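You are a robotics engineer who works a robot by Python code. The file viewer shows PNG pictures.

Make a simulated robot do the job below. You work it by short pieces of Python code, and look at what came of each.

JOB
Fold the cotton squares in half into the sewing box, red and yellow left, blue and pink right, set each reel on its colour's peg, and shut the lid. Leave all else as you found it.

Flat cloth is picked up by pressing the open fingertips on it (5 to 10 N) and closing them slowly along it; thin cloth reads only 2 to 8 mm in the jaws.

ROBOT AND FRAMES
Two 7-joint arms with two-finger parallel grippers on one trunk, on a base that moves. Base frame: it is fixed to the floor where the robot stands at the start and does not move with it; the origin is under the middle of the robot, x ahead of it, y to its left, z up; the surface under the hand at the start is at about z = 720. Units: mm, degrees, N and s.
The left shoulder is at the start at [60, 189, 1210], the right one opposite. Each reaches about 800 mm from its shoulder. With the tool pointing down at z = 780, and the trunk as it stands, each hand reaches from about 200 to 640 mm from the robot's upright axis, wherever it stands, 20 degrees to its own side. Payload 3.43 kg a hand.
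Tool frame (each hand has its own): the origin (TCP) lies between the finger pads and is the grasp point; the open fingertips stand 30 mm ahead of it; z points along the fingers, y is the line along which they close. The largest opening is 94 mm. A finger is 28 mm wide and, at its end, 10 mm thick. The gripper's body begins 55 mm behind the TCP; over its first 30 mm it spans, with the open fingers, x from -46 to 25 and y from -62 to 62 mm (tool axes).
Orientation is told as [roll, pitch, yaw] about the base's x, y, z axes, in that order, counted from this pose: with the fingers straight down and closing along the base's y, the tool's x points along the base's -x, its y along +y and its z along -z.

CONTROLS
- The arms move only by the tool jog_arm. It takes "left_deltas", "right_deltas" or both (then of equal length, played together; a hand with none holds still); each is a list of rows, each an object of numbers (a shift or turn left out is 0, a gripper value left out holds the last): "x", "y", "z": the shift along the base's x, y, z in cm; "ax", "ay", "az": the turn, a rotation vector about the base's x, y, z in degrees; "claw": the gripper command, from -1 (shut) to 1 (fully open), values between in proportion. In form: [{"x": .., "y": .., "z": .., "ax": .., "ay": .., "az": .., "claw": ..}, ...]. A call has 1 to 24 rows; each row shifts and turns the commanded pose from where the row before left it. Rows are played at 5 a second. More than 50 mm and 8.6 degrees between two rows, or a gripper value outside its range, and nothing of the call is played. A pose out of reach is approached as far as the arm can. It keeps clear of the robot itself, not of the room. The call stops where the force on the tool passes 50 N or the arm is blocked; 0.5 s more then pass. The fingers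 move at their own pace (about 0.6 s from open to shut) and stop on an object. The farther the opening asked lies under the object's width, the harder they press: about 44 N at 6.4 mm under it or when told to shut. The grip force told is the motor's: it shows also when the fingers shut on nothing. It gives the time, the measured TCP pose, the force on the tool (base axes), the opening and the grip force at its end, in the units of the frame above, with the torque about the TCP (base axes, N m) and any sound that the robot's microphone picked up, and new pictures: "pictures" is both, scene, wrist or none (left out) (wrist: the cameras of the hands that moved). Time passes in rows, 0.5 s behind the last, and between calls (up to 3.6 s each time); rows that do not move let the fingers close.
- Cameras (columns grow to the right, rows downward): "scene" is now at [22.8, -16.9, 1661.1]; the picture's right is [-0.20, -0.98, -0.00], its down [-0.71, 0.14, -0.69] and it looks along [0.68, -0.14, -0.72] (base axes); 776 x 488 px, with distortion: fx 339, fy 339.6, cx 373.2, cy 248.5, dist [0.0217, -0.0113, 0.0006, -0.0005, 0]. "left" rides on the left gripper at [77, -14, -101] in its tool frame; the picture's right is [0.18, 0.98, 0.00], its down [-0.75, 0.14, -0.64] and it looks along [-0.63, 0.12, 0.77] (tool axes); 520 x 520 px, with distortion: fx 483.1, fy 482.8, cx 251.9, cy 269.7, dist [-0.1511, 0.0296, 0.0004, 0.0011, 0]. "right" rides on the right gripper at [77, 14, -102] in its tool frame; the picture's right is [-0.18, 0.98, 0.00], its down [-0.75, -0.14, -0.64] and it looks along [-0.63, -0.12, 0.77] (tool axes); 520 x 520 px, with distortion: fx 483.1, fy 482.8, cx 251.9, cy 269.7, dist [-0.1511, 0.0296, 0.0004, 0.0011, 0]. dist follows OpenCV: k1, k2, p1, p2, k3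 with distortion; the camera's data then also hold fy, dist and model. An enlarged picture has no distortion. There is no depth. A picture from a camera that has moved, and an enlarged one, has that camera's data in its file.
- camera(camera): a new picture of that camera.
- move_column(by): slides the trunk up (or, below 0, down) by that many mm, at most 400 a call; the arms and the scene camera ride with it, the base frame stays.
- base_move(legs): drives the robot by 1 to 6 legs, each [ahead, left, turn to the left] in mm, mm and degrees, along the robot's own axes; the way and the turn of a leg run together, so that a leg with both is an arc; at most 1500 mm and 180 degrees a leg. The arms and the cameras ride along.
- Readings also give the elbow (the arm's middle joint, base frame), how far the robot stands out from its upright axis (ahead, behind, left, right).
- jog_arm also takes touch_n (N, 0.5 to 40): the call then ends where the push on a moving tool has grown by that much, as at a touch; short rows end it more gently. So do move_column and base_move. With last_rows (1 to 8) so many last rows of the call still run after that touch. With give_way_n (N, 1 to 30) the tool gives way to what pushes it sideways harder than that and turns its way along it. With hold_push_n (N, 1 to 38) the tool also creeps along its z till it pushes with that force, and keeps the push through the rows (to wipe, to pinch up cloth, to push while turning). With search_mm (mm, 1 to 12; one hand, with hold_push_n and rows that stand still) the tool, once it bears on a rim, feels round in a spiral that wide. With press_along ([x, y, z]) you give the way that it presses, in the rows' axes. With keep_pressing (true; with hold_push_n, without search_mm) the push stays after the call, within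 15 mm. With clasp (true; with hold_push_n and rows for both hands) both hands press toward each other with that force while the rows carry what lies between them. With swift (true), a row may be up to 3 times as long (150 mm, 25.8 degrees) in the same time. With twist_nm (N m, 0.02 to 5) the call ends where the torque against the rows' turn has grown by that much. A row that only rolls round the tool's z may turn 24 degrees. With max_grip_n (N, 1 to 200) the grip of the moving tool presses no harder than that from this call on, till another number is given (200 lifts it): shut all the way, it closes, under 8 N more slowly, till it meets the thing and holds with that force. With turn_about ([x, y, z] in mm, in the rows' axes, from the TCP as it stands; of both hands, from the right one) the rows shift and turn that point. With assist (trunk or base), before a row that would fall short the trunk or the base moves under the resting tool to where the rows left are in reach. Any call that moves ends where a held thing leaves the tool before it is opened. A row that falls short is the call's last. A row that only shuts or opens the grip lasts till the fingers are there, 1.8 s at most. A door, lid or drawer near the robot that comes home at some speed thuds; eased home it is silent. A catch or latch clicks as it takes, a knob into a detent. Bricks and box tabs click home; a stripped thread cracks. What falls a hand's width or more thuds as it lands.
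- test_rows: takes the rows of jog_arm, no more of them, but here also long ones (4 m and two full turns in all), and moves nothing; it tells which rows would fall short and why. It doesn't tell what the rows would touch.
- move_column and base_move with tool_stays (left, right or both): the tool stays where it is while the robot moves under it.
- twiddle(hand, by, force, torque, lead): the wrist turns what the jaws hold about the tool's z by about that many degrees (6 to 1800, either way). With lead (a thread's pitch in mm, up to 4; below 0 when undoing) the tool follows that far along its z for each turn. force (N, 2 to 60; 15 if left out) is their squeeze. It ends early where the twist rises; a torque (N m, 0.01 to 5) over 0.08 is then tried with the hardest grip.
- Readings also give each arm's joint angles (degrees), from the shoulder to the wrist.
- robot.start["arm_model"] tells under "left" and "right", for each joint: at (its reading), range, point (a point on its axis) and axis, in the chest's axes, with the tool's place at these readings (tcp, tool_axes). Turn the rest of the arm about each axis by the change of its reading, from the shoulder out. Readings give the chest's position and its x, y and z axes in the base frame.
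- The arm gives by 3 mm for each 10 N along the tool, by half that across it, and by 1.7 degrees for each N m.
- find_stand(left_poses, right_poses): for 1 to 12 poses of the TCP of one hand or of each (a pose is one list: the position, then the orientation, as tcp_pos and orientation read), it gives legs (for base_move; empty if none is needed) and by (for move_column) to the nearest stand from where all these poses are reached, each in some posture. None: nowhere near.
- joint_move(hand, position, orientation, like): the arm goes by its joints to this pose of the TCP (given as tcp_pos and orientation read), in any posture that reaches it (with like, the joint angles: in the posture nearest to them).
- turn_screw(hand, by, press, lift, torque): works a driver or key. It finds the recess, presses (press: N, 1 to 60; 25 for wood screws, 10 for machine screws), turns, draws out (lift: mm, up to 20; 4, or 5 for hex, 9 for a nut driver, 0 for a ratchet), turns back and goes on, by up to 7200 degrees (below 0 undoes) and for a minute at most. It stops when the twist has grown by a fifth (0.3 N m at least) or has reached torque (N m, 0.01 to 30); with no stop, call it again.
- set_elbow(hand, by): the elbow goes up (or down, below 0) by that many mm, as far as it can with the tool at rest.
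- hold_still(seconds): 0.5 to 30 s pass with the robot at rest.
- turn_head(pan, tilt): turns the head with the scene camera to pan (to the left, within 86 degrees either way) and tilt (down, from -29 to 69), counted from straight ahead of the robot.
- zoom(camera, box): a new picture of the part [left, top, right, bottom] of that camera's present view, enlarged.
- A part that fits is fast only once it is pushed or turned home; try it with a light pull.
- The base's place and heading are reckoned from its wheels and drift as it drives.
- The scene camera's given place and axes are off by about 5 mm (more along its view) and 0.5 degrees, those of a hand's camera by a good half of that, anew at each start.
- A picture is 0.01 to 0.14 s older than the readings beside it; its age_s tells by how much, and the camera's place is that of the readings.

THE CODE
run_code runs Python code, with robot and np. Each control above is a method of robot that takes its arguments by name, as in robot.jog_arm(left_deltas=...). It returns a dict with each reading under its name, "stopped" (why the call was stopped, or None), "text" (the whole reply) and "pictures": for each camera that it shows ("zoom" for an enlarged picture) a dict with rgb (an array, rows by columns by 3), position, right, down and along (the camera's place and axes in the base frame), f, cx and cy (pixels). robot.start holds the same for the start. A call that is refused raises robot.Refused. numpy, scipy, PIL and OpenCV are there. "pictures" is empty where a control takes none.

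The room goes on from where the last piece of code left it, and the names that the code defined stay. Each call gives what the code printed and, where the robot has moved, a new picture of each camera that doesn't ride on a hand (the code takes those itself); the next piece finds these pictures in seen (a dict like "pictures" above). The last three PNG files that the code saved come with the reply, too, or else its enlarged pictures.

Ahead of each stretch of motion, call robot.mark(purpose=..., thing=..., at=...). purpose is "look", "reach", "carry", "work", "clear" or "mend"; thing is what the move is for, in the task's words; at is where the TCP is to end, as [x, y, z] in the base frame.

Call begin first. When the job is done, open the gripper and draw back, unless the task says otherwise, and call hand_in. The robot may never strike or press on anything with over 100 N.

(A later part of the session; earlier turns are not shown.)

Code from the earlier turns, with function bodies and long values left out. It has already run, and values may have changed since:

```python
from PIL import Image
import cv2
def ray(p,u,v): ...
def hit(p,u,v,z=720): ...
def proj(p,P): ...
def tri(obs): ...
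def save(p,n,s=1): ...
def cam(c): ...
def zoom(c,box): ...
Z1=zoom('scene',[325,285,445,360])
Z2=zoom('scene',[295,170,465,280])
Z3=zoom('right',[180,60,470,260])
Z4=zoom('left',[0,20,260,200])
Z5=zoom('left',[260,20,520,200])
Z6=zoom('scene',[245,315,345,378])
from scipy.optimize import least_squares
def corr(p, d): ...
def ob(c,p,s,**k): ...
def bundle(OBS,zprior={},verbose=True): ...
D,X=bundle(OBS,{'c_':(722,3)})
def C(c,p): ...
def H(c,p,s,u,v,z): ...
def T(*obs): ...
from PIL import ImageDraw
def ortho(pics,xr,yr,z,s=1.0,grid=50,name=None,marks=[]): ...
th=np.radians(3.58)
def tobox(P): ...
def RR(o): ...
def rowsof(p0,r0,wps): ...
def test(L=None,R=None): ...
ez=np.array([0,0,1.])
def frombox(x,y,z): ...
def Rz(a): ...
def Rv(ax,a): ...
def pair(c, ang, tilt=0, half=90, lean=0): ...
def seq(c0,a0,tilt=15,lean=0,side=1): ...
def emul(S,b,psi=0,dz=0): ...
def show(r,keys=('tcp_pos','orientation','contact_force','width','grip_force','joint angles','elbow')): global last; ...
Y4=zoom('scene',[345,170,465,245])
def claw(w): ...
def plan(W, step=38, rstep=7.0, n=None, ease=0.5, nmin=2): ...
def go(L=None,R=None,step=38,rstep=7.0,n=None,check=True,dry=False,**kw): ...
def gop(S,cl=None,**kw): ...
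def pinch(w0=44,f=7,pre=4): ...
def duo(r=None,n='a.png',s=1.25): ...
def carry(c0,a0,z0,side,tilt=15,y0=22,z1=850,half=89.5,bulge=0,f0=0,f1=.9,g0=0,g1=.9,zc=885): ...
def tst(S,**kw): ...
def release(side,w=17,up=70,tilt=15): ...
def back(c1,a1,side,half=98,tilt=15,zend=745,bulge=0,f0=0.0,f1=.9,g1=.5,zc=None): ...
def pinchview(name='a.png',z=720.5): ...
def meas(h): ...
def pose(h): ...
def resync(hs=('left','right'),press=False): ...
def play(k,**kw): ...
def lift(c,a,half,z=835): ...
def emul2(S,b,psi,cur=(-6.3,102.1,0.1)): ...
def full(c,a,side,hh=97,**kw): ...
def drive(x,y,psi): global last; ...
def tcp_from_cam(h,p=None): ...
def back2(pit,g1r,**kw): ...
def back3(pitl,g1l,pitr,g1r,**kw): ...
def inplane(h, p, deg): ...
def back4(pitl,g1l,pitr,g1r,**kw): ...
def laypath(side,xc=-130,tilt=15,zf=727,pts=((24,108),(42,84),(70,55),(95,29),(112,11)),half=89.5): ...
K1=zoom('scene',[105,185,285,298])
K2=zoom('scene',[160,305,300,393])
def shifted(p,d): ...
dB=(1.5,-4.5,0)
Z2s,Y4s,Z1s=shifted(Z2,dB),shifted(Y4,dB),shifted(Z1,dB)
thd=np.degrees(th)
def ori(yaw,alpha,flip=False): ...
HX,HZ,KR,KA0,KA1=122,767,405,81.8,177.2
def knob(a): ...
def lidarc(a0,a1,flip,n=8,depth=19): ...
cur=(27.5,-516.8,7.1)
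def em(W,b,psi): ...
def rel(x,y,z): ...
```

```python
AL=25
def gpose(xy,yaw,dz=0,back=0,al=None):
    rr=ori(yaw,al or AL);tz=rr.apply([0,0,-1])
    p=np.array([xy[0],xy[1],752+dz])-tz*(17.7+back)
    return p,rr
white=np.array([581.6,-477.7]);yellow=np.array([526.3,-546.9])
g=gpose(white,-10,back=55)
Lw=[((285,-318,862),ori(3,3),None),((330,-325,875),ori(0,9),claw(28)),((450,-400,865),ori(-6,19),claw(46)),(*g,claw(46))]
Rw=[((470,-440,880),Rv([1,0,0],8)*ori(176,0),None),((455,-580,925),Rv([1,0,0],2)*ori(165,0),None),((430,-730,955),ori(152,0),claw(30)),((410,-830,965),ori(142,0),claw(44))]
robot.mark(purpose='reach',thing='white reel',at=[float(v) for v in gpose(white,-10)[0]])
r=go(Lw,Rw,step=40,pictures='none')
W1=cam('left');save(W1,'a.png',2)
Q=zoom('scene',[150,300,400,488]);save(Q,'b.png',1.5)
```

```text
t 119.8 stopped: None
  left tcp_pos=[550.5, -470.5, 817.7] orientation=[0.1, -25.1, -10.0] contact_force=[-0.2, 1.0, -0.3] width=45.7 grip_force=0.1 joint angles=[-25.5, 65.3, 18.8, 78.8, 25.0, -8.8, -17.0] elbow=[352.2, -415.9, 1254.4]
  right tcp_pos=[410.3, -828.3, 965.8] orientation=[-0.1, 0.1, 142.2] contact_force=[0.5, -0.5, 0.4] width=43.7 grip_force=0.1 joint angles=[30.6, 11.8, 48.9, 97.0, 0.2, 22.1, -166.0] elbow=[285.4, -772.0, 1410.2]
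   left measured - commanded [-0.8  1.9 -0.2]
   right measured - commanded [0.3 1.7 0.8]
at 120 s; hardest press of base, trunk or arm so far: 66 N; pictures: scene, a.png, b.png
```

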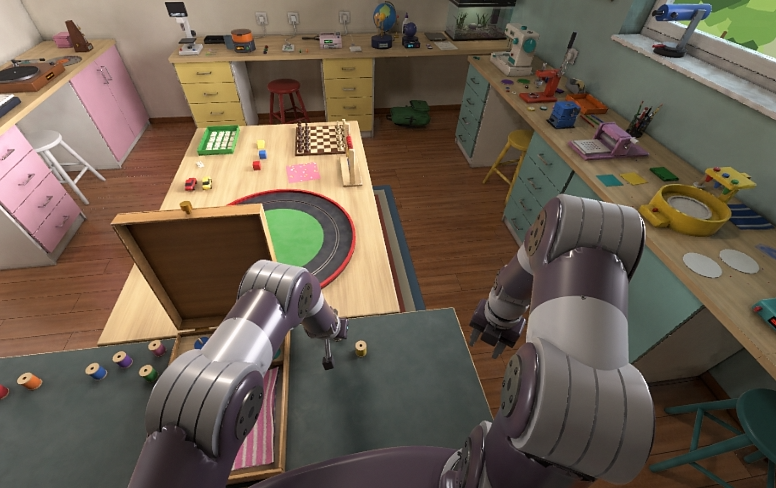

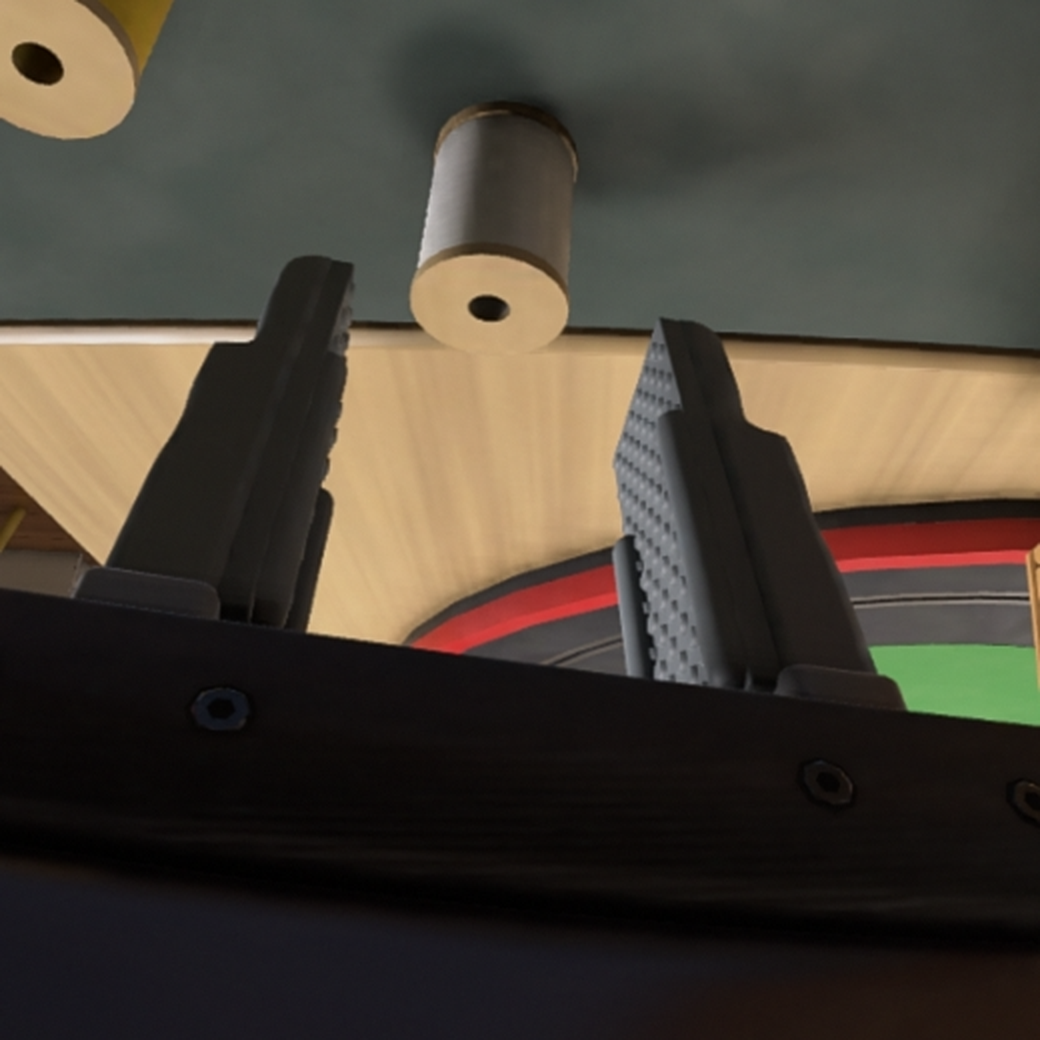

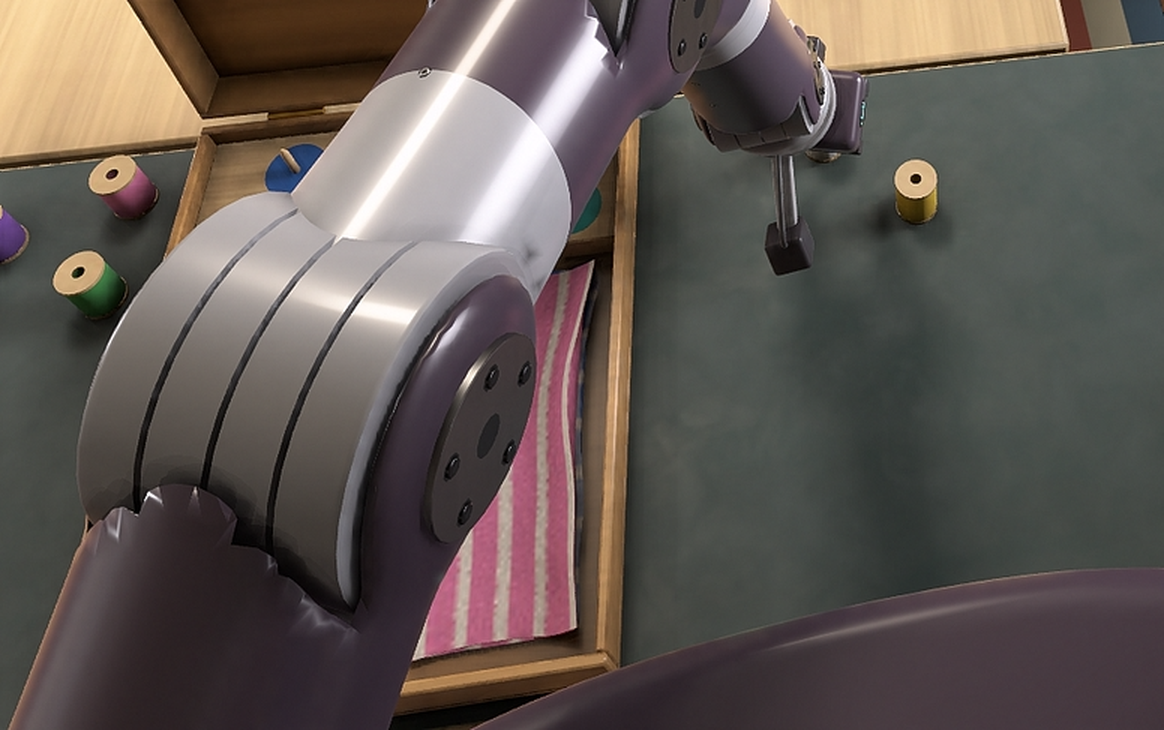

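```python
from scipy.ndimage import map_coordinates,gaussian_filter
def circ(c,R,ang,n=None):
    n=np.array([0,0,1.]) if n is None else n/np.linalg.norm(n)
    a=np.cross([0,1,0],n);a/=np.linalg.norm(a);b=np.cross(n,a)
    return np.array(c)+R*(np.cos(ang)[:,None]*a+np.sin(ang)[:,None]*b)
def edgesnap(p,P,P2,rng=6,minc=4,sign=0):
    # P: model points, P2: the same a little outward; gives found pixels and outward normals
    img=p.setdefault('_g',gaussian_filter(p['rgb'].astype(float),(0.8,0.8,0)))
    uv=proj(p,P);tg=np.gradient(uv,axis=0);nn=np.stack([tg[:,1],-tg[:,0]],1);nn/=np.linalg.norm(nn,axis=1)[:,None]
    nn*=np.sign(np.sum(nn*(proj(p,P2)-uv),1))[:,None]
    ts=np.arange(-rng,rng+.01,.25);Q_=uv[:,None,:]+ts[None,:,None]*nn[:,None,:]
    prof=np.stack([map_coordinates(img[:,:,k],[Q_[...,1],Q_[...,0]],order=1,mode='nearest') for k in range(3)],-1)
    g=np.gradient(prof,.25,axis=1);gm=np.linalg.norm(g,axis=2)
    if sign: gm=gm*(np.sign(g.sum(2))==sign)
    gm=gaussian_filter(gm,(0,1.5))
    i=gm.argmax(1);h,w=img.shape[:2]
    ok=(gm.max(1)>minc)&(i>0)&(i<len(ts)-1)&(uv[:,0]>3)&(uv[:,1]>3)&(uv[:,0]<w-4)&(uv[:,1]<h-4)
    return uv+ts[i][:,None]*nn,nn,ok
RE=dict(R=16.0,H=44.0,r=4.1)
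def reelcurves(x,az,top_arc=180):
    # x: top centre (3), R, H, r, lean (2)
    c=np.array(x[:3]);R,Hh,rh=x[3:6];n=np.array([x[6],x[7],1.]);n/=np.linalg.norm(n)
    A=lambda a,b,k: az+np.radians(np.linspace(a,b,k))
    return [(c,R,A(-top_arc,top_arc,48),n,-1),(c,rh,A(-180,172,24),n,1),(c-n*Hh,R,A(-60,60,24),n,0)]
def fitreel(p,c0,free=(0,1,2),top_arc=170,rngs=(8,4,2.5),x0=None,draw=None,use=(0,1,2)):
    x=np.array([*c0,RE['R'],RE['H'],RE['r'],0,0],float) if x0 is None else np.array(x0,float)
    d=p['position']-x[:3];az=np.arctan2(d[1],d[0]);free=list(free)
    for rng in rngs:
        E=[edgesnap(p,circ(c,R,a,n),circ(c,R+.5,a,n),rng=rng*p['f']/483,sign=sg,minc=2 if i==2 else 4) for i,(c,R,a,n,sg) in enumerate(reelcurves(x,az,top_arc))]
        def res(v):
            y=x.copy();y[free]=v
            return np.concatenate([np.sum((proj(p,circ(c,R,a,n))-e[0])*e[1],1)[e[2]] for i,((c,R,a,n,sg),e) in enumerate(zip(reelcurves(y,az,top_arc),E)) if i in use])
        s=least_squares(res,x[free],loss='cauchy',f_scale=.5);x[free]=s.x
    if draw is not None:
        for (c,R,a,n,sg),e in zip(reelcurves(x,az,top_arc),E): draw.append((proj(p,circ(c,R,a,n)),e[0][e[2]]))
    return x,float(np.median(np.abs(s.fun))),E
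def overlay(p,draw,name,s=2,box=None):
    im=Image.fromarray(p['rgb']).resize((p['rgb'].shape[1]*s,p['rgb'].shape[0]*s),Image.BICUBIC);d=ImageDraw.Draw(im)
    for m,e in draw:
        if len(m)>1: d.line([tuple((q+.5)*s-.5) for q in m],fill=(0,255,0))
        for q in e: q=(np.array(q)+.5)*s-.5;d.ellipse([q[0]-1.5,q[1]-1.5,q[0]+1.5,q[1]+1.5],fill=(255,0,255))
    if box: im=im.crop([int(b*s) for b in box])
    im.save(name)
def findhole(p,P,rad=30):
    # dark blob on a light face near the projection of P
    uv=proj(p,P)[0];g=p['rgb'].astype(float).mean(2);g=gaussian_filter(g,.7)
    n,lab,st,ce=cv2.connectedComponentsWithStats((g<95).astype(np.uint8))
    rr=4.1*p['f']/np.linalg.norm(P-p['position']);best=None
    for i in range(1,n):
        if .2*np.pi*rr*rr<st[i,4]<1.8*np.pi*rr*rr:
            d=np.linalg.norm(ce[i]-uv)
            if d<rad and (best is None or d<best[0]): best=(d,ce[i])
    return None if best is None else best[1]
p=C('left',W1);uv=findhole(p,np.array([*white,764.3]));c=hit(p,*uv,764.3);print(uv,c)
dr=[];x,e,_=fitreel(p,c,free=(0,1,3,4,5),draw=dr);print(np.round(x,2).tolist(),e)
uvy=findhole(p,np.array([*yellow,764.3]));print('yellow',uvy,hit(p,*uvy,764.3))
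overlay(p,dr,'a.png',5,box=(160,20,340,200))
```

```text
[243.7 153.8] [ 577.8 -478.7  764.3]
[577.76, -478.54, 764.3, 14.78, 40.32, 3.83, 0.0, 0.0] 0.05586504349232014
yellow [18.4 31.4] [ 524.3 -545.2  764.3]
at 120 s; hardest press of base, trunk or arm so far: 66 N; pictures: a.png
```

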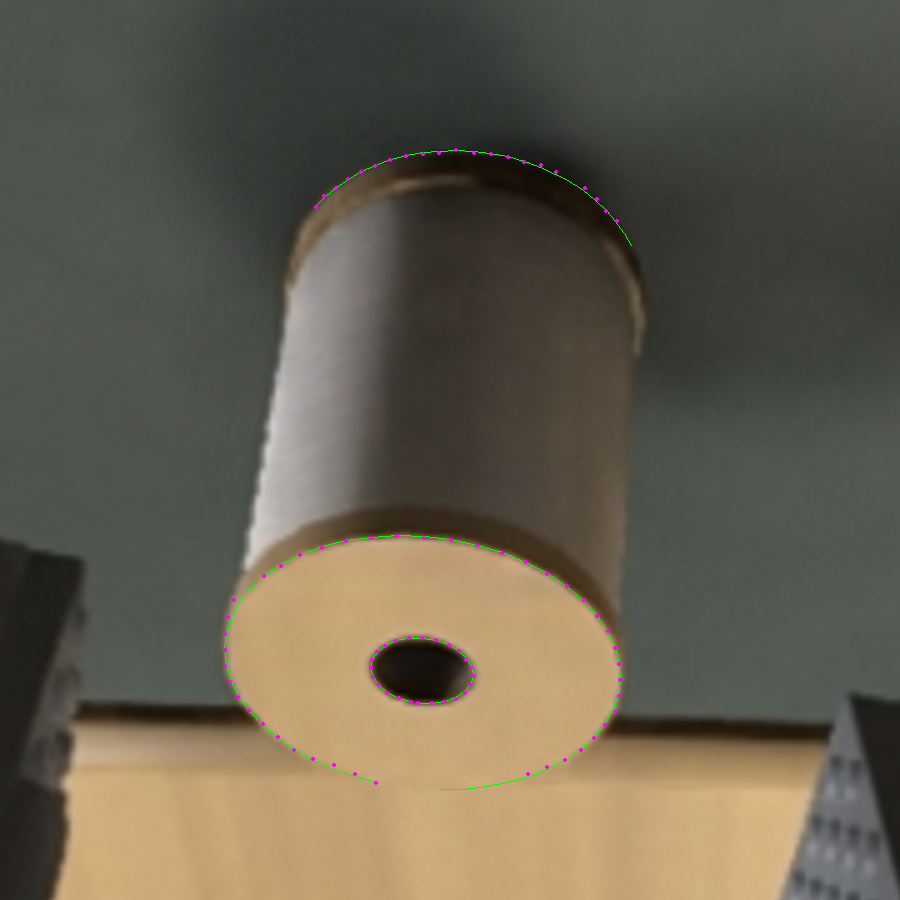

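```python
RE.update(R=15.0,H=41.0,r=3.9)
white=np.array([580.3,-478.6])
g=gpose(white,-10,dz=1)
r=go([(*gpose(white,-10,dz=1,back=25),None),(*g,None)],n=5)
W2=cam('left')
def grip(w,h='left',n=2,**kw): return play({h+'_deltas':[dict(claw=claw(w)) for _ in range(n)]},**kw)
p=C('left',W2);c=np.array([*white,762]);uv=findhole(p,c);c=hit(p,*uv,762)
dr=[];x2,e,_=fitreel(p,c,free=(0,1,2),draw=dr);print(np.round(x2,2).tolist(),e)
overlay(p,dr,'a.png',2)
p1=C('left',W1);x1,e,_=fitreel(p1,hit(p1,243.7,153.8,762.6));print(np.round(x1,2).tolist(),e)
print('tri',tri([(p,*proj(p,x2[:3])[0]),(p1,*proj(p1,x1[:3])[0])]))
```

```text
t 121.2 stopped: None
  left tcp_pos=[573.4, -475.1, 766.1] orientation=[0.1, -25.1, -9.9] contact_force=[0.0, -0.7, 0.6] width=45.7 grip_force=0.1 joint angles=[-25.2, 81.4, 8.0, 70.7, 35.7, -6.1, -28.0] elbow=[364.5, -421.7, 1197.0]
  right tcp_pos=[410.3, -828.4, 965.8] orientation=[-0.1, 0.1, 142.2] contact_force=[0.4, -0.1, -1.0] width=43.7 grip_force=0.0 joint angles=[30.7, 11.7, 48.9, 97.0, 0.2, 22.1, -166.1] elbow=[285.4, -772.0, 1410.2]
   left measured - commanded [ 0.5  2.2 -2.9]
[582.78, -479.22, 761.63, 15.0, 41.0, 3.9, 0.0, 0.0] 0.20494400520762096
[580.04, -478.74, 762.47, 15.0, 41.0, 3.9, 0.0, 0.0] 0.029309382828108438
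tri (array([ 577.7, -478.7,  764.4]), [0.2, 0.2])
at 121 s; hardest press of base, trunk or arm so far: 66 N; pictures: scene, a.png
```

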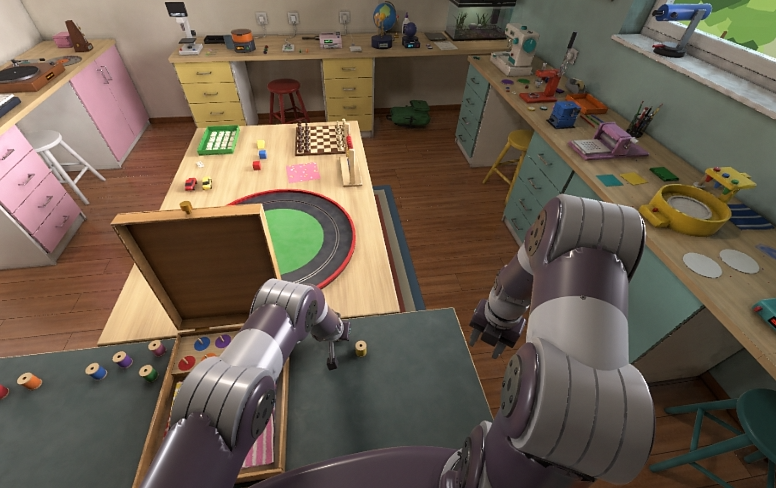

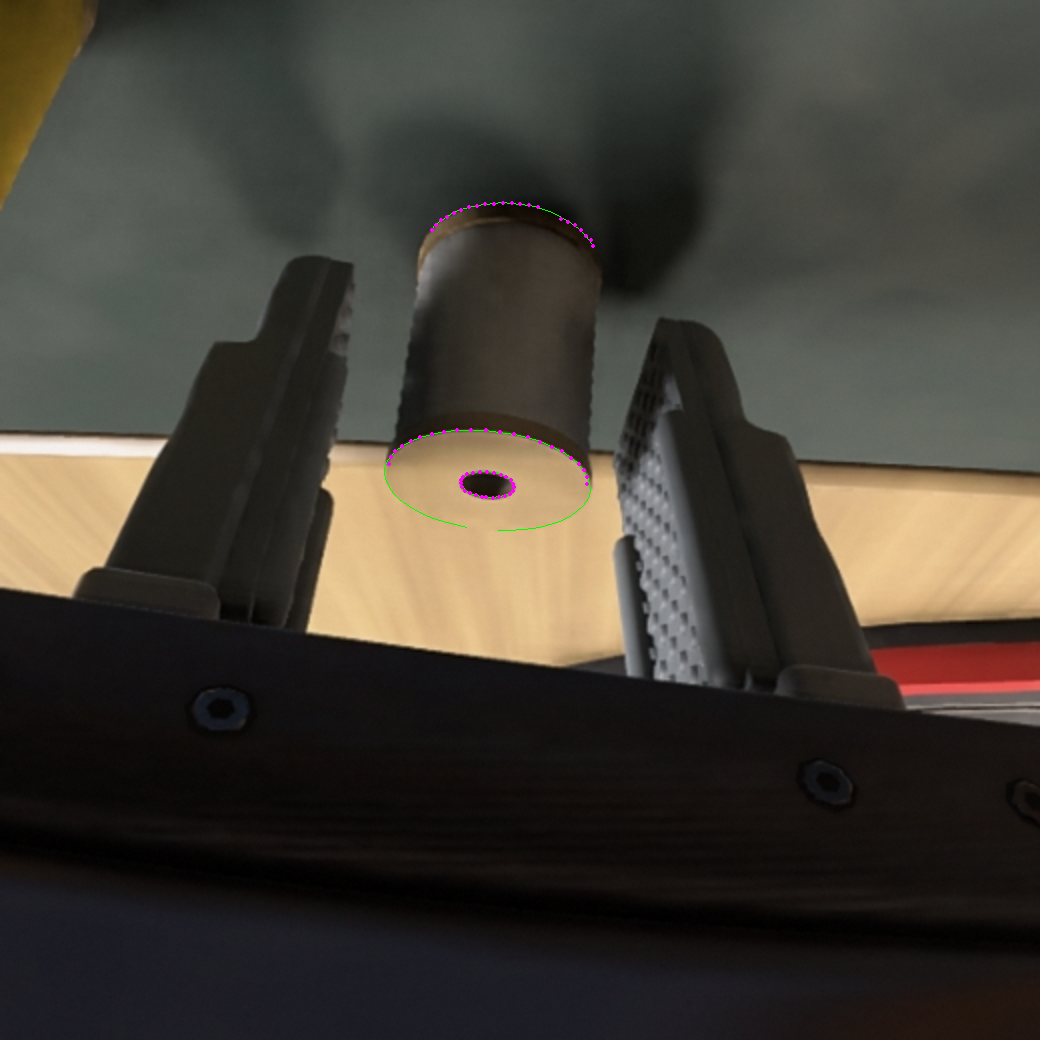

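```python
W3=cam('left');print(W1['position'],W2['position'],W3['position'],W2['along'].tolist(),W3['along'].tolist())
for Wp,c in ((W1,x1[:3]),(W2,x2[:3]),(W3,x2[:3])):
    p=C('left',Wp)
    x,e,_=fitreel(p,c,free=(0,1,2,4,5,6,7),rngs=(4,2.5,2));print(np.round(x,3).tolist(),e)
    x,e,_=fitreel(p,c,free=(0,1,2,4,5),rngs=(4,2.5,2));print(np.round(x,3).tolist(),e)
r=grip(22)
W4=cam('left');p=C('left',W4);dr=[];x4,e,_=fitreel(p,x2[:3],free=(0,1,2),draw=dr,top_arc=70);print(np.round(x4,2).tolist(),e);overlay(p,dr,'a.png',2)
```

```text
[ 436.2 -467.2  876.9] [ 460.2 -472.3  826.2] [ 460.2 -472.3  826.2] [0.9041, -0.0369, -0.4259] [0.9041, -0.0369, -0.4259]
[579.383, -478.692, 762.971, 15.0, 40.319, 3.878, 0.01, -0.002] 0.07426137258854701
[579.937, -478.737, 762.541, 15.0, 40.941, 3.885, 0.0, 0.0] 0.024760030818737518
[582.727, -479.226, 761.701, 15.0, 41.141, 3.912, -0.005, -0.001] 0.03506929088325886
[582.374, -479.195, 761.876, 15.0, 40.82, 3.909, 0.0, 0.0] 0.13152716154455035
[582.918, -479.237, 761.6, 15.0, 41.311, 3.911, -0.006, -0.001] 0.03735268424137369
[582.495, -479.2, 761.811, 15.0, 40.896, 3.914, 0.0, 0.0] 0.040360141052271495
t 122.1 stopped: None
  left tcp_pos=[572.6, -476.6, 767.0] orientation=[0.2, -24.9, -10.0] contact_force=[-0.5, -0.6, -0.6] width=27.9 grip_force=43.3 joint angles=[-25.3, 81.8, 7.0, 71.3, 37.0, -6.1, -29.3] elbow=[366.3, -421.7, 1196.4]
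  right tcp_pos=[410.3, -828.4, 965.8] orientation=[-0.1, 0.1, 142.2] contact_force=[-0.2, 0.0, 1.0] width=43.7 grip_force=0.0 joint angles=[30.7, 11.7, 48.9, 97.0, 0.2, 22.1, -166.1] elbow=[285.4, -772.0, 1410.2]
   left measured - commanded [-0.3  0.7 -2. ]
[576.86, -478.91, 767.11, 15.0, 41.0, 3.9, 0.0, 0.0] 0.5346924821373021
at 122 s; hardest press of base, trunk or arm so far: 66 N; pictures: scene, a.png
```

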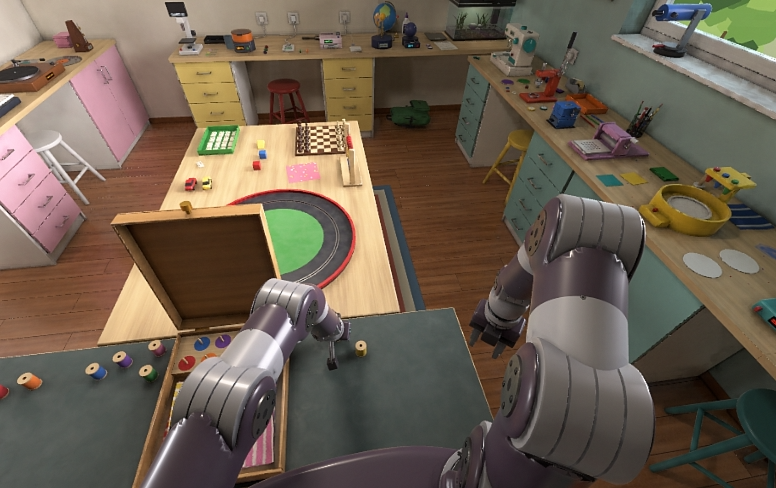

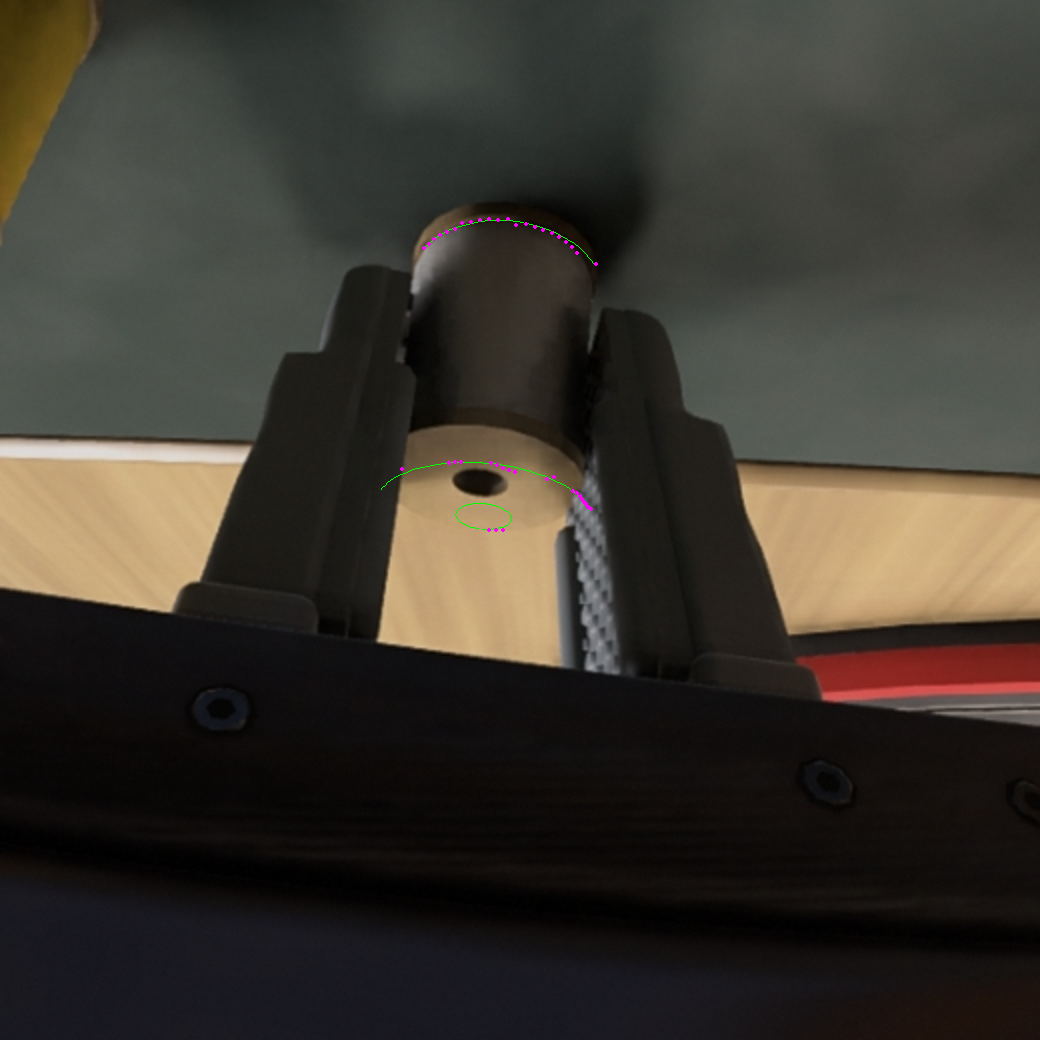

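```python
PEG={n[2:]:X[n][:2]+np.array(dB[:2]) for n in X if n.startswith('d_')}
PEG['blue']=2*PEG['purple']-PEG['pink']
def carryreel(src,y0,dst,y1,hov=72,al=None,top=88,step=36,via=None,**kw):
    src=np.array(src);dst=np.array(dst)
    W=[(*gpose(src,y0,dz=40,al=al),None)]
    for t,dz in ((.12,top-12),(.45,top),(.85,top-3)):
        xy=src+(dst-src)*t
        if via is not None: xy=xy+np.array(via)*np.sin(np.pi*t)
        W.append((*gpose(xy,y0+(y1-y0)*t,dz=dz,al=al),None))
    W.append((*gpose(dst,y1,dz=hov,al=al),None))
    return go(W,step=step,**kw)
robot.mark(purpose='carry',thing='white reel',at=[float(v) for v in gpose(PEG['white'],3.6,dz=31)[0]])
r=carryreel(white,-10,PEG['white'],3.6)
W5=cam('left');save(W5,'a.png',2)
Q=zoom('scene',[200,300,320,385]);save(Q,'b.png',1.5)
```

```text
t 125.0 stopped: None
  left tcp_pos=[571.1, -263.8, 839.2] orientation=[0.0, -25.2, 3.6] contact_force=[0.8, 0.4, 0.0] width=27.9 grip_force=42.7 joint angles=[0.3, 58.3, 26.4, 75.7, -14.6, -5.9, 11.2] elbow=[358.0, -285.8, 1269.3]
  right tcp_pos=[410.2, -828.0, 965.7] orientation=[-0.1, 0.2, 142.2] contact_force=[-0.5, 0.1, 0.6] width=43.7 grip_force=0.1 joint angles=[30.7, 11.8, 48.9, 97.0, 0.2, 22.1, -166.2] elbow=[285.4, -772.0, 1410.2]
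   left measured - commanded [-2.   1.8 -0.8]
at 125 s; hardest press of base, trunk or arm so far: 66 N; pictures: scene, a.png, b.png
```

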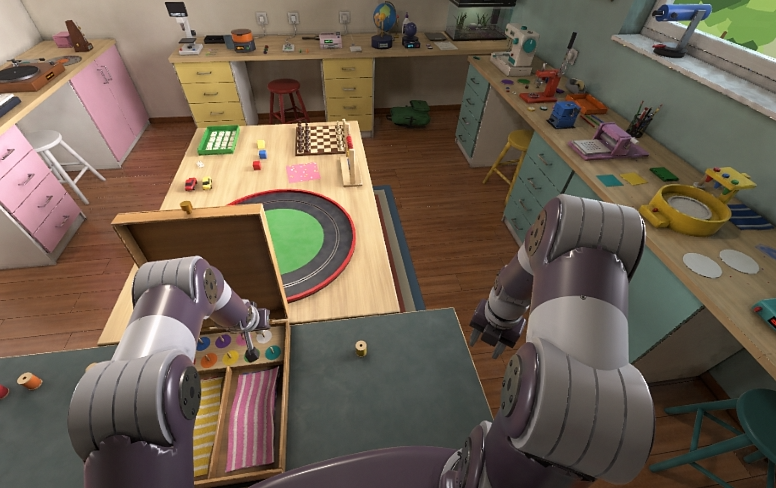

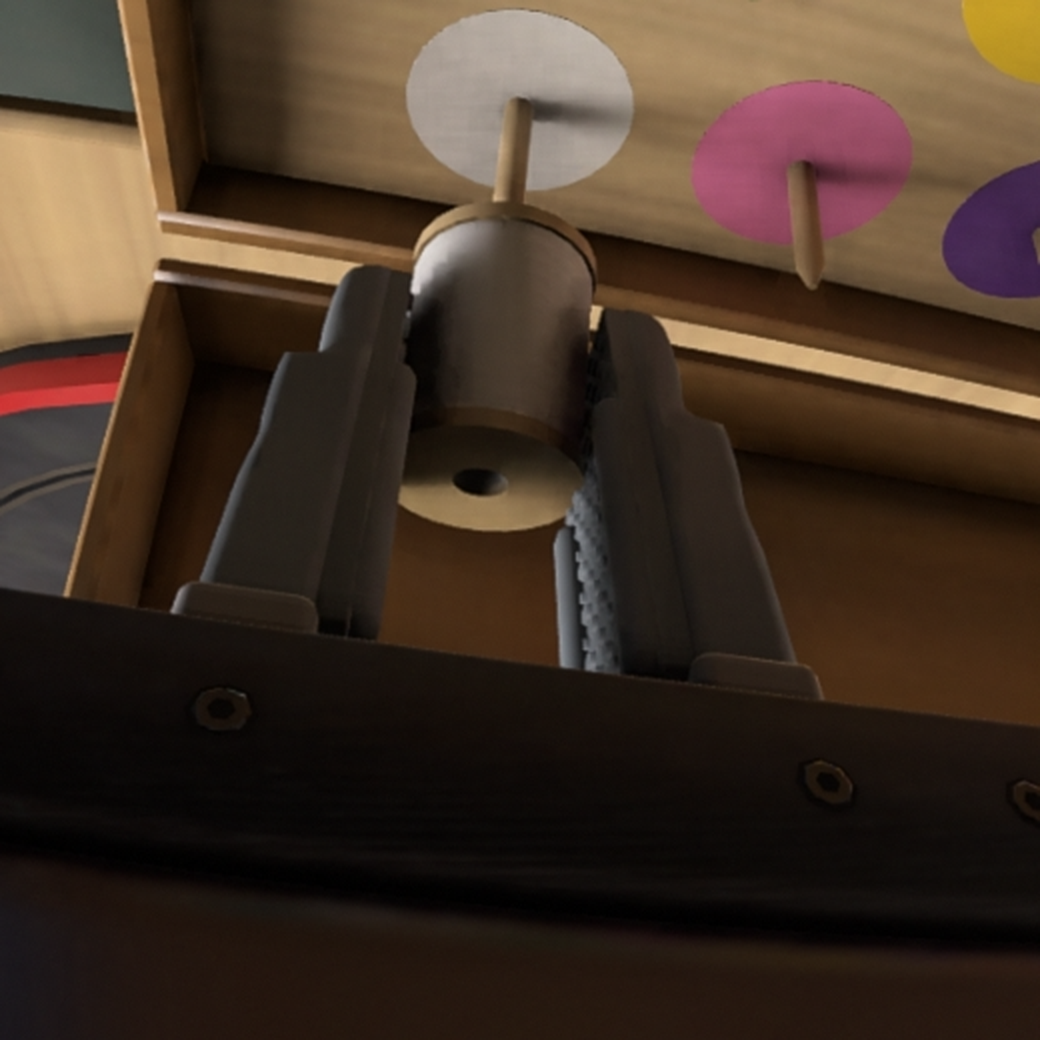

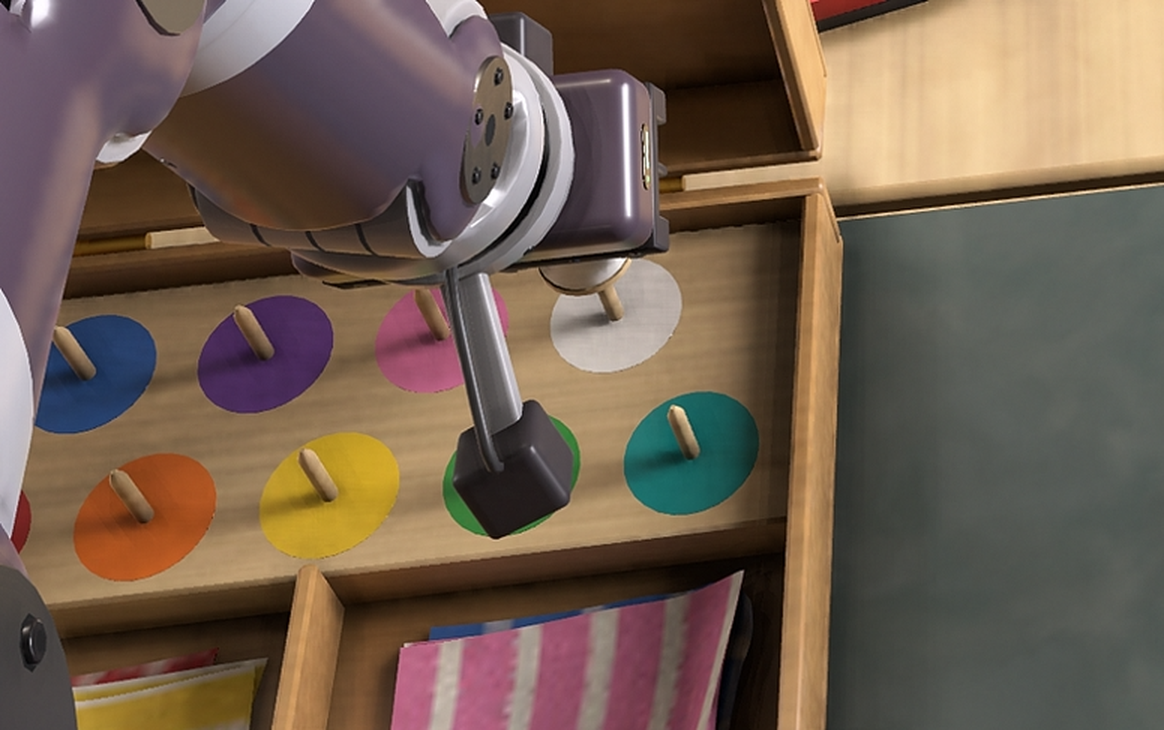

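```python
def fitdisc(p,c0,R,free=(0,1,2),rngs=(6,3,2),arc=None,draw=None,minc=3):
    x=np.array([*c0,R],float);free=list(free);d=p['position']-x[:3];az=np.arctan2(d[1],d[0])
    a=az+np.radians(np.linspace(*(arc or (-155,155)),90))
    for rng in rngs:
        e=edgesnap(p,circ(x[:3],x[3],a),circ(x[:3],x[3]+.5,a),rng=rng,minc=minc)
        def res(v):
            y=x.copy();y[free]=v
            return np.sum((proj(p,circ(y[:3],y[3],a))-e[0])*e[1],1)[e[2]]
        s=least_squares(res,x[free],loss='cauchy',f_scale=.4);x[free]=s.x
    if draw is not None: draw.append((proj(p,circ(x[:3],x[3],a)),e[0][e[2]]))
    return x,float(np.median(np.abs(s.fun))),int(e[2].sum())
for nm,pp in (('Z1',C('scene',Z1)),('Z3',C('right',Z3))):
    for n in ('white','pink','green','yellow'):
        x,e,k=fitdisc(pp,X['d_'+n],22.5,free=(0,1,3));print(nm,n,np.round(x,2).tolist(),round(e,2),k)
p=C('left',W5);dr=[]
for n,uv in (('white',(260,51)),('pink',(401,82))):
    c=hit(p,*uv,751.5);x,e,k=fitdisc(p,c,22.5,free=(0,1,3),draw=dr);print(n,np.round(x,2).tolist(),round(e,2),k)
c=hit(p,240,241,833.7);print(c)
x5,e,_=fitreel(p,c,free=(0,1,2),draw=dr,top_arc=175,rngs=(2.5,2,1.5));print(np.round(x5,2).tolist(),e)
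x,e,_=fitreel(p,x5[:3],free=(0,1,2,6,7),top_arc=175,rngs=(2,1.5));print(np.round(x,3).tolist(),e)
overlay(p,dr,'a.png',3,box=(150,0,500,300))
```

```text
Z1 white [579.57, -260.55, 753.3, 21.6] 0.12 90
Z1 pink [575.85, -203.37, 753.32, 21.67] 0.19 89
Z1 green [523.43, -235.58, 753.32, 21.66] 0.01 90
Z1 yellow [519.86, -178.46, 753.31, 21.68] 0.24 90
Z3 white [579.49, -260.97, 753.3, 21.61] 0.02 90
Z3 pink [575.79, -203.79, 753.32, 21.63] 0.0 90
Z3 green [523.37, -235.79, 753.32, 21.62] 0.01 90
Z3 yellow [519.8, -178.66, 753.31, 21.63] 0.01 90
white [581.37, -265.87, 751.5, 21.17] 0.24 90
pink [578.22, -209.82, 751.5, 21.25] 0.23 89
[ 577.6 -266.2  833.7]
[577.96, -266.26, 833.59, 15.0, 41.0, 3.9, 0.0, 0.0] 0.28120212939812705
[578.123, -266.255, 833.445, 15.0, 41.0, 3.9, -0.009, -0.009] 0.1287521739133194
at 125 s; hardest press of base, trunk or arm so far: 66 N; pictures: a.png
```

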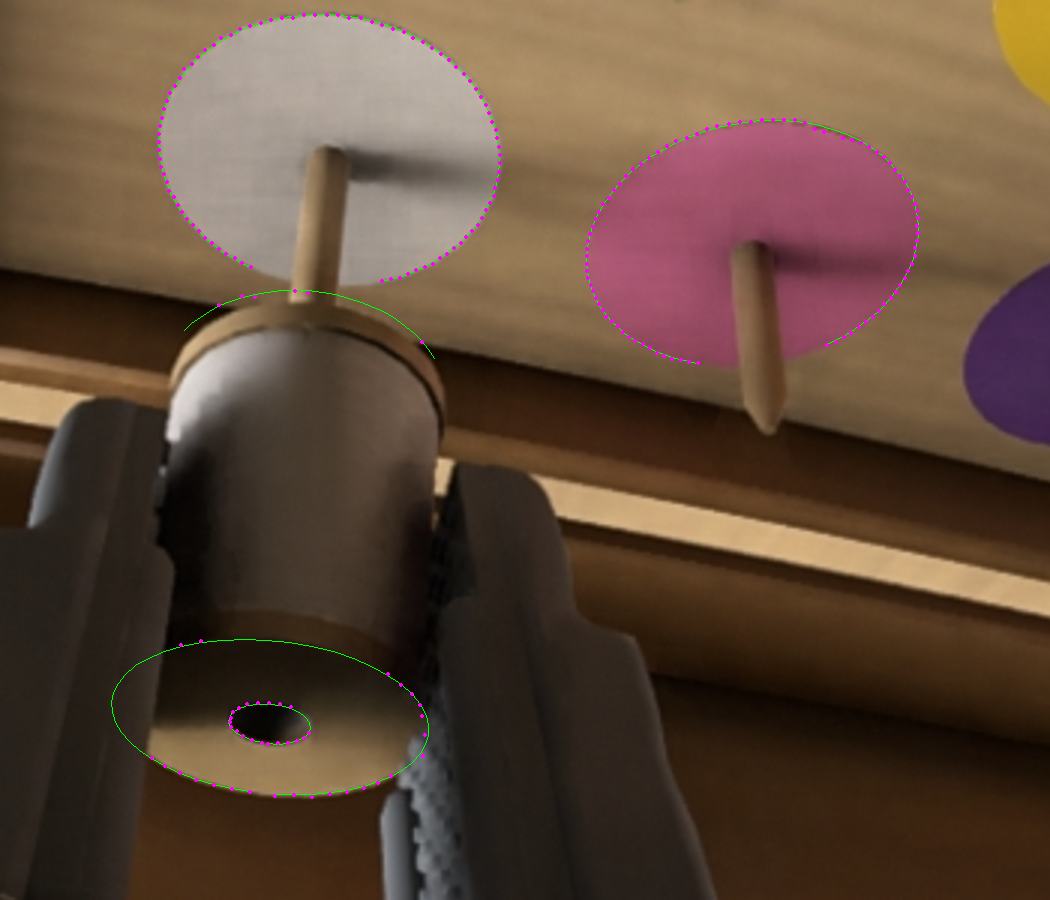

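```python
for nm,pp,ns in (('Z4',C('left',Z4),('green','pink')),('Z5',C('left',Z5),('blue','orange')),('Z6',C('scene',Z6),('green','pink','blue','purple'))):
    for n in ns:
        x,e,_=fitreel(pp,X['r_'+n],free=(0,1,3,4,5),rngs=(2,1.2,1) if nm!='Z6' else (.8,.5,.4));print(nm,n,np.round(x,2).tolist(),round(e,2))
for n in ('red','orange'):
    x,e,k=fitdisc(C('left',Z4),X['d_'+n],21.6,free=(0,1,3));print('Z4',n,np.round(x,2).tolist(),round(e,2),k)
def axes(p): return np.stack([p['right'],p['down'],p['along']],1)
def xfer(P,pa,pb): return pb['position']+axes(pb)@(axes(pa).T@(np.array(P)-pa['position']))
p3,p4,p5=C('left',W3),C('left',W4),C('left',W5)
c=xfer([582.5,-479.2,761.8],p3,p4);d=np.linalg.norm(c-p4['position']);uv=findhole(p4,c);o,v=ray(p4,*uv);c=o+v*d;print(uv,c)
dr=[];x4,e,_=fitreel(p4,c,top_arc=60,rngs=(2.5,1.5,1.5),draw=dr);print(np.round(x4,2).tolist(),e);overlay(p4,dr,'a.png',4,box=(160,80,340,280))
print('in W5:',xfer(x4[:3],p4,p5),xfer(x4[:3]-41*ez,p4,p5))
```

```text
Z4 green [494.41, 32.23, 764.1, 15.4, 41.41, 3.89, 0.0, 0.0] 0.06
Z4 pink [568.17, 36.13, 764.33, 15.36, 41.45, 3.87, 0.0, 0.0] 0.08
Z5 blue [509.78, 174.19, 764.29, 15.41, 41.37, 3.88, 0.0, 0.0] 0.11
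Z5 orange [494.31, 335.76, 764.39, 15.36, 41.38, 3.87, 0.0, 0.0] 0.08
Z6 green [494.43, 32.33, 764.1, 15.33, 41.09, 4.05, 0.0, 0.0] 0.17
Z6 pink [568.14, 36.49, 764.33, 15.31, 41.46, 4.04, 0.0, 0.0] 0.17
Z6 blue [509.9, 174.76, 764.29, 15.32, 41.64, 4.07, 0.0, 0.0] 0.14
Z6 purple [539.4, 119.05, 764.3, 15.33, 41.49, 4.06, 0.0, 0.0] 0.13
Z4 red [512.74, -63.86, 753.3, 21.6] 0.01 90
Z4 orange [516.34, -121.09, 753.3, 21.64] 0.02 90
Traceback (most recent call last):
  File "code61", line 10, in <module>
    c=xfer([582.5,-479.2,761.8],p3,p4);d=np.linalg.norm(c-p4['position']);uv=findhole(p4,c);o,v=ray(p4,*uv);c=o+v*d;print(uv,c)
                                                                                                ~~~^^^^^^^^
TypeError: Value after * must be an iterable, not NoneType
at 125 s; hardest press of base, trunk or arm so far: 66 N; pictures: none, as the robot has not moved
```

```python
RE.update(R=15.3,H=41.6,r=3.95);RD=21.62
x3,e,_=fitreel(p3,[584.9,-479.3,760.5],rngs=(2.5,1.5,1.5),top_arc=80);print('W3',np.round(x3,2).tolist(),e)
c=xfer(x3[:3],p3,p4);d=np.linalg.norm(c-p4['position']);o,v=ray(p4,240,241);c=o+v*d;print(c)
dr=[];x4,e,_=fitreel(p4,c,top_arc=60,rngs=(2.5,1.5,1.5),draw=dr);print(np.round(x4,2).tolist(),e);overlay(p4,dr,'a.png',4,box=(160,80,340,280))
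top5,bot5=xfer(x4[:3],p4,p5),xfer(x4[:3]-RE['H']*ez,p4,p5);print('in W5:',top5,bot5)
dr=[];x,e,_=fitreel(p5,top5,free=(0,1,2,6,7),top_arc=175,rngs=(2,1.5,1.5),draw=dr);print(np.round(x,3).tolist(),e,x[:3]-RE['H']*np.array([x[6],x[7],1]))
overlay(p5,dr,'b.png',4,box=(160,80,340,280))
for n,uv in (('white',(260,51)),('pink',(401,82))):
    c=hit(p5,*uv,749);x,e,k=fitdisc(p5,c,RD,free=(0,1,2));print(n,np.round(x,2).tolist(),round(e,2),k)
print('tip pink',tri([(p5,407,144.5),(p5,407,144.5)])[0] if 0 else [hit(p5,406.5,144.5,z) for z in (776,777,778,779)])
```

```text
W3 [584.72, -479.34, 760.61, 15.3, 41.6, 3.95, 0.0, 0.0] 0.015084458321015154
[ 582.2 -480.2  758.8]
[582.98, -480.37, 757.98, 15.3, 41.6, 3.95, 0.0, 0.0] 0.2880050398501457
in W5: [ 584.  -265.2  829.8] [ 584.2 -265.3  788.2]
[582.046, -265.606, 831.279, 15.3, 41.6, 3.95, -0.02, -0.011] 0.026105536737762922 [ 582.9 -265.1  789.7]
white [583.97, -265.46, 748.37, 21.62] 0.22 90
pink [580.32, -208.49, 748.9, 21.62] 0.19 88
tip pink [array([ 584.4, -205.8,  776. ]), array([ 583.4, -206.4,  777. ]), array([ 582.4, -207.1,  778. ]), array([ 581.3, -207.7,  779. ])]
at 125 s; hardest press of base, trunk or arm so far: 66 N; pictures: a.png, b.png
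```

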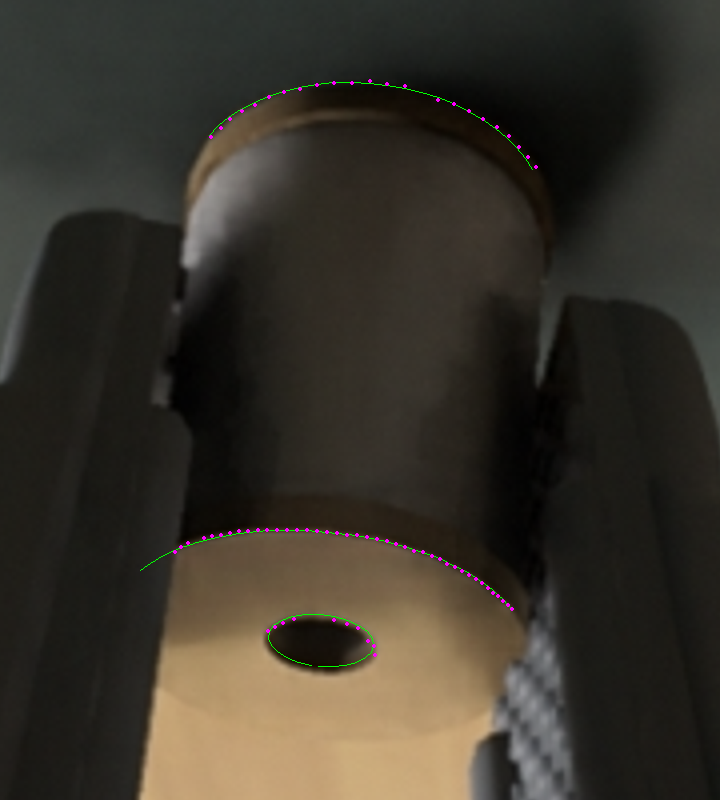

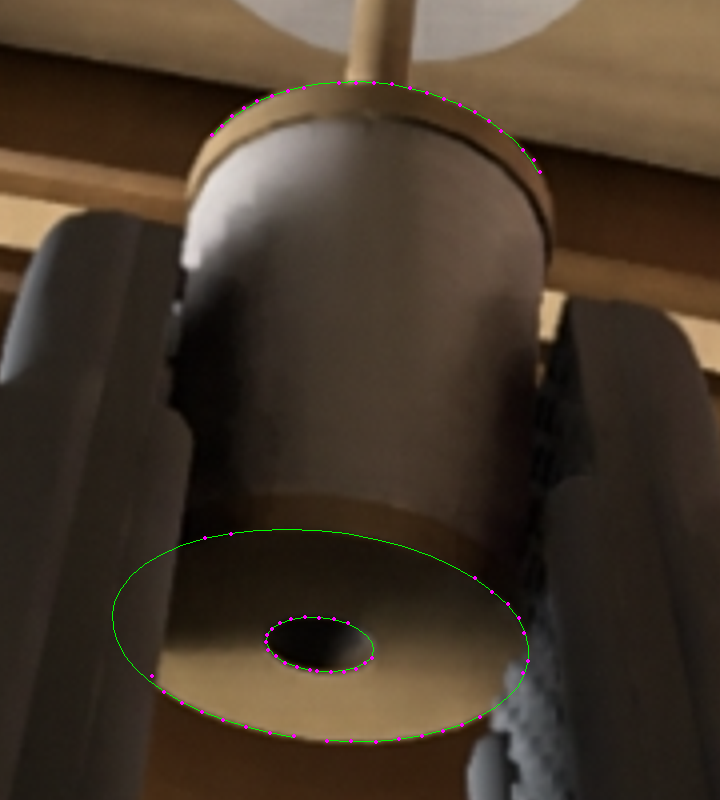

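```python
def lower(dx,dy,dz,touch=8):
    p,rr=pose('left');d=np.array([dx,dy,0.])
    W=[(p+d-ez*5,rr)]+[(p+d-ez*z,rr) for z in np.linspace(5,dz,8)[1:]]
    return play(dict(left_deltas=rowsof(p,rr,W)),touch_n=touch)
robot.mark(purpose='carry',thing='white reel',at=[573,-266,799])
r=lower(0.7,-0.3,41)
W6=cam('left');save(W6,'a.png',2)
```

```text
t 127.1 stopped: None
  left tcp_pos=[574.0, -264.4, 797.1] orientation=[0.0, -25.2, 3.6] contact_force=[-0.1, 0.1, 0.1] width=27.9 grip_force=42.9 joint angles=[0.1, 65.5, 26.9, 68.7, -11.9, -6.6, 8.7] elbow=[366.3, -284.9, 1229.8]
  right tcp_pos=[410.1, -828.0, 965.7] orientation=[-0.1, 0.2, 142.2] contact_force=[0.4, 0.0, 0.6] width=43.7 grip_force=0.0 joint angles=[30.7, 11.8, 48.9, 97.0, 0.3, 22.1, -166.2] elbow=[285.4, -772.0, 1410.2]
   left measured - commanded [ 0.2  1.5 -1.9]
at 127 s; hardest press of base, trunk or arm so far: 66 N; pictures: scene, a.png
```

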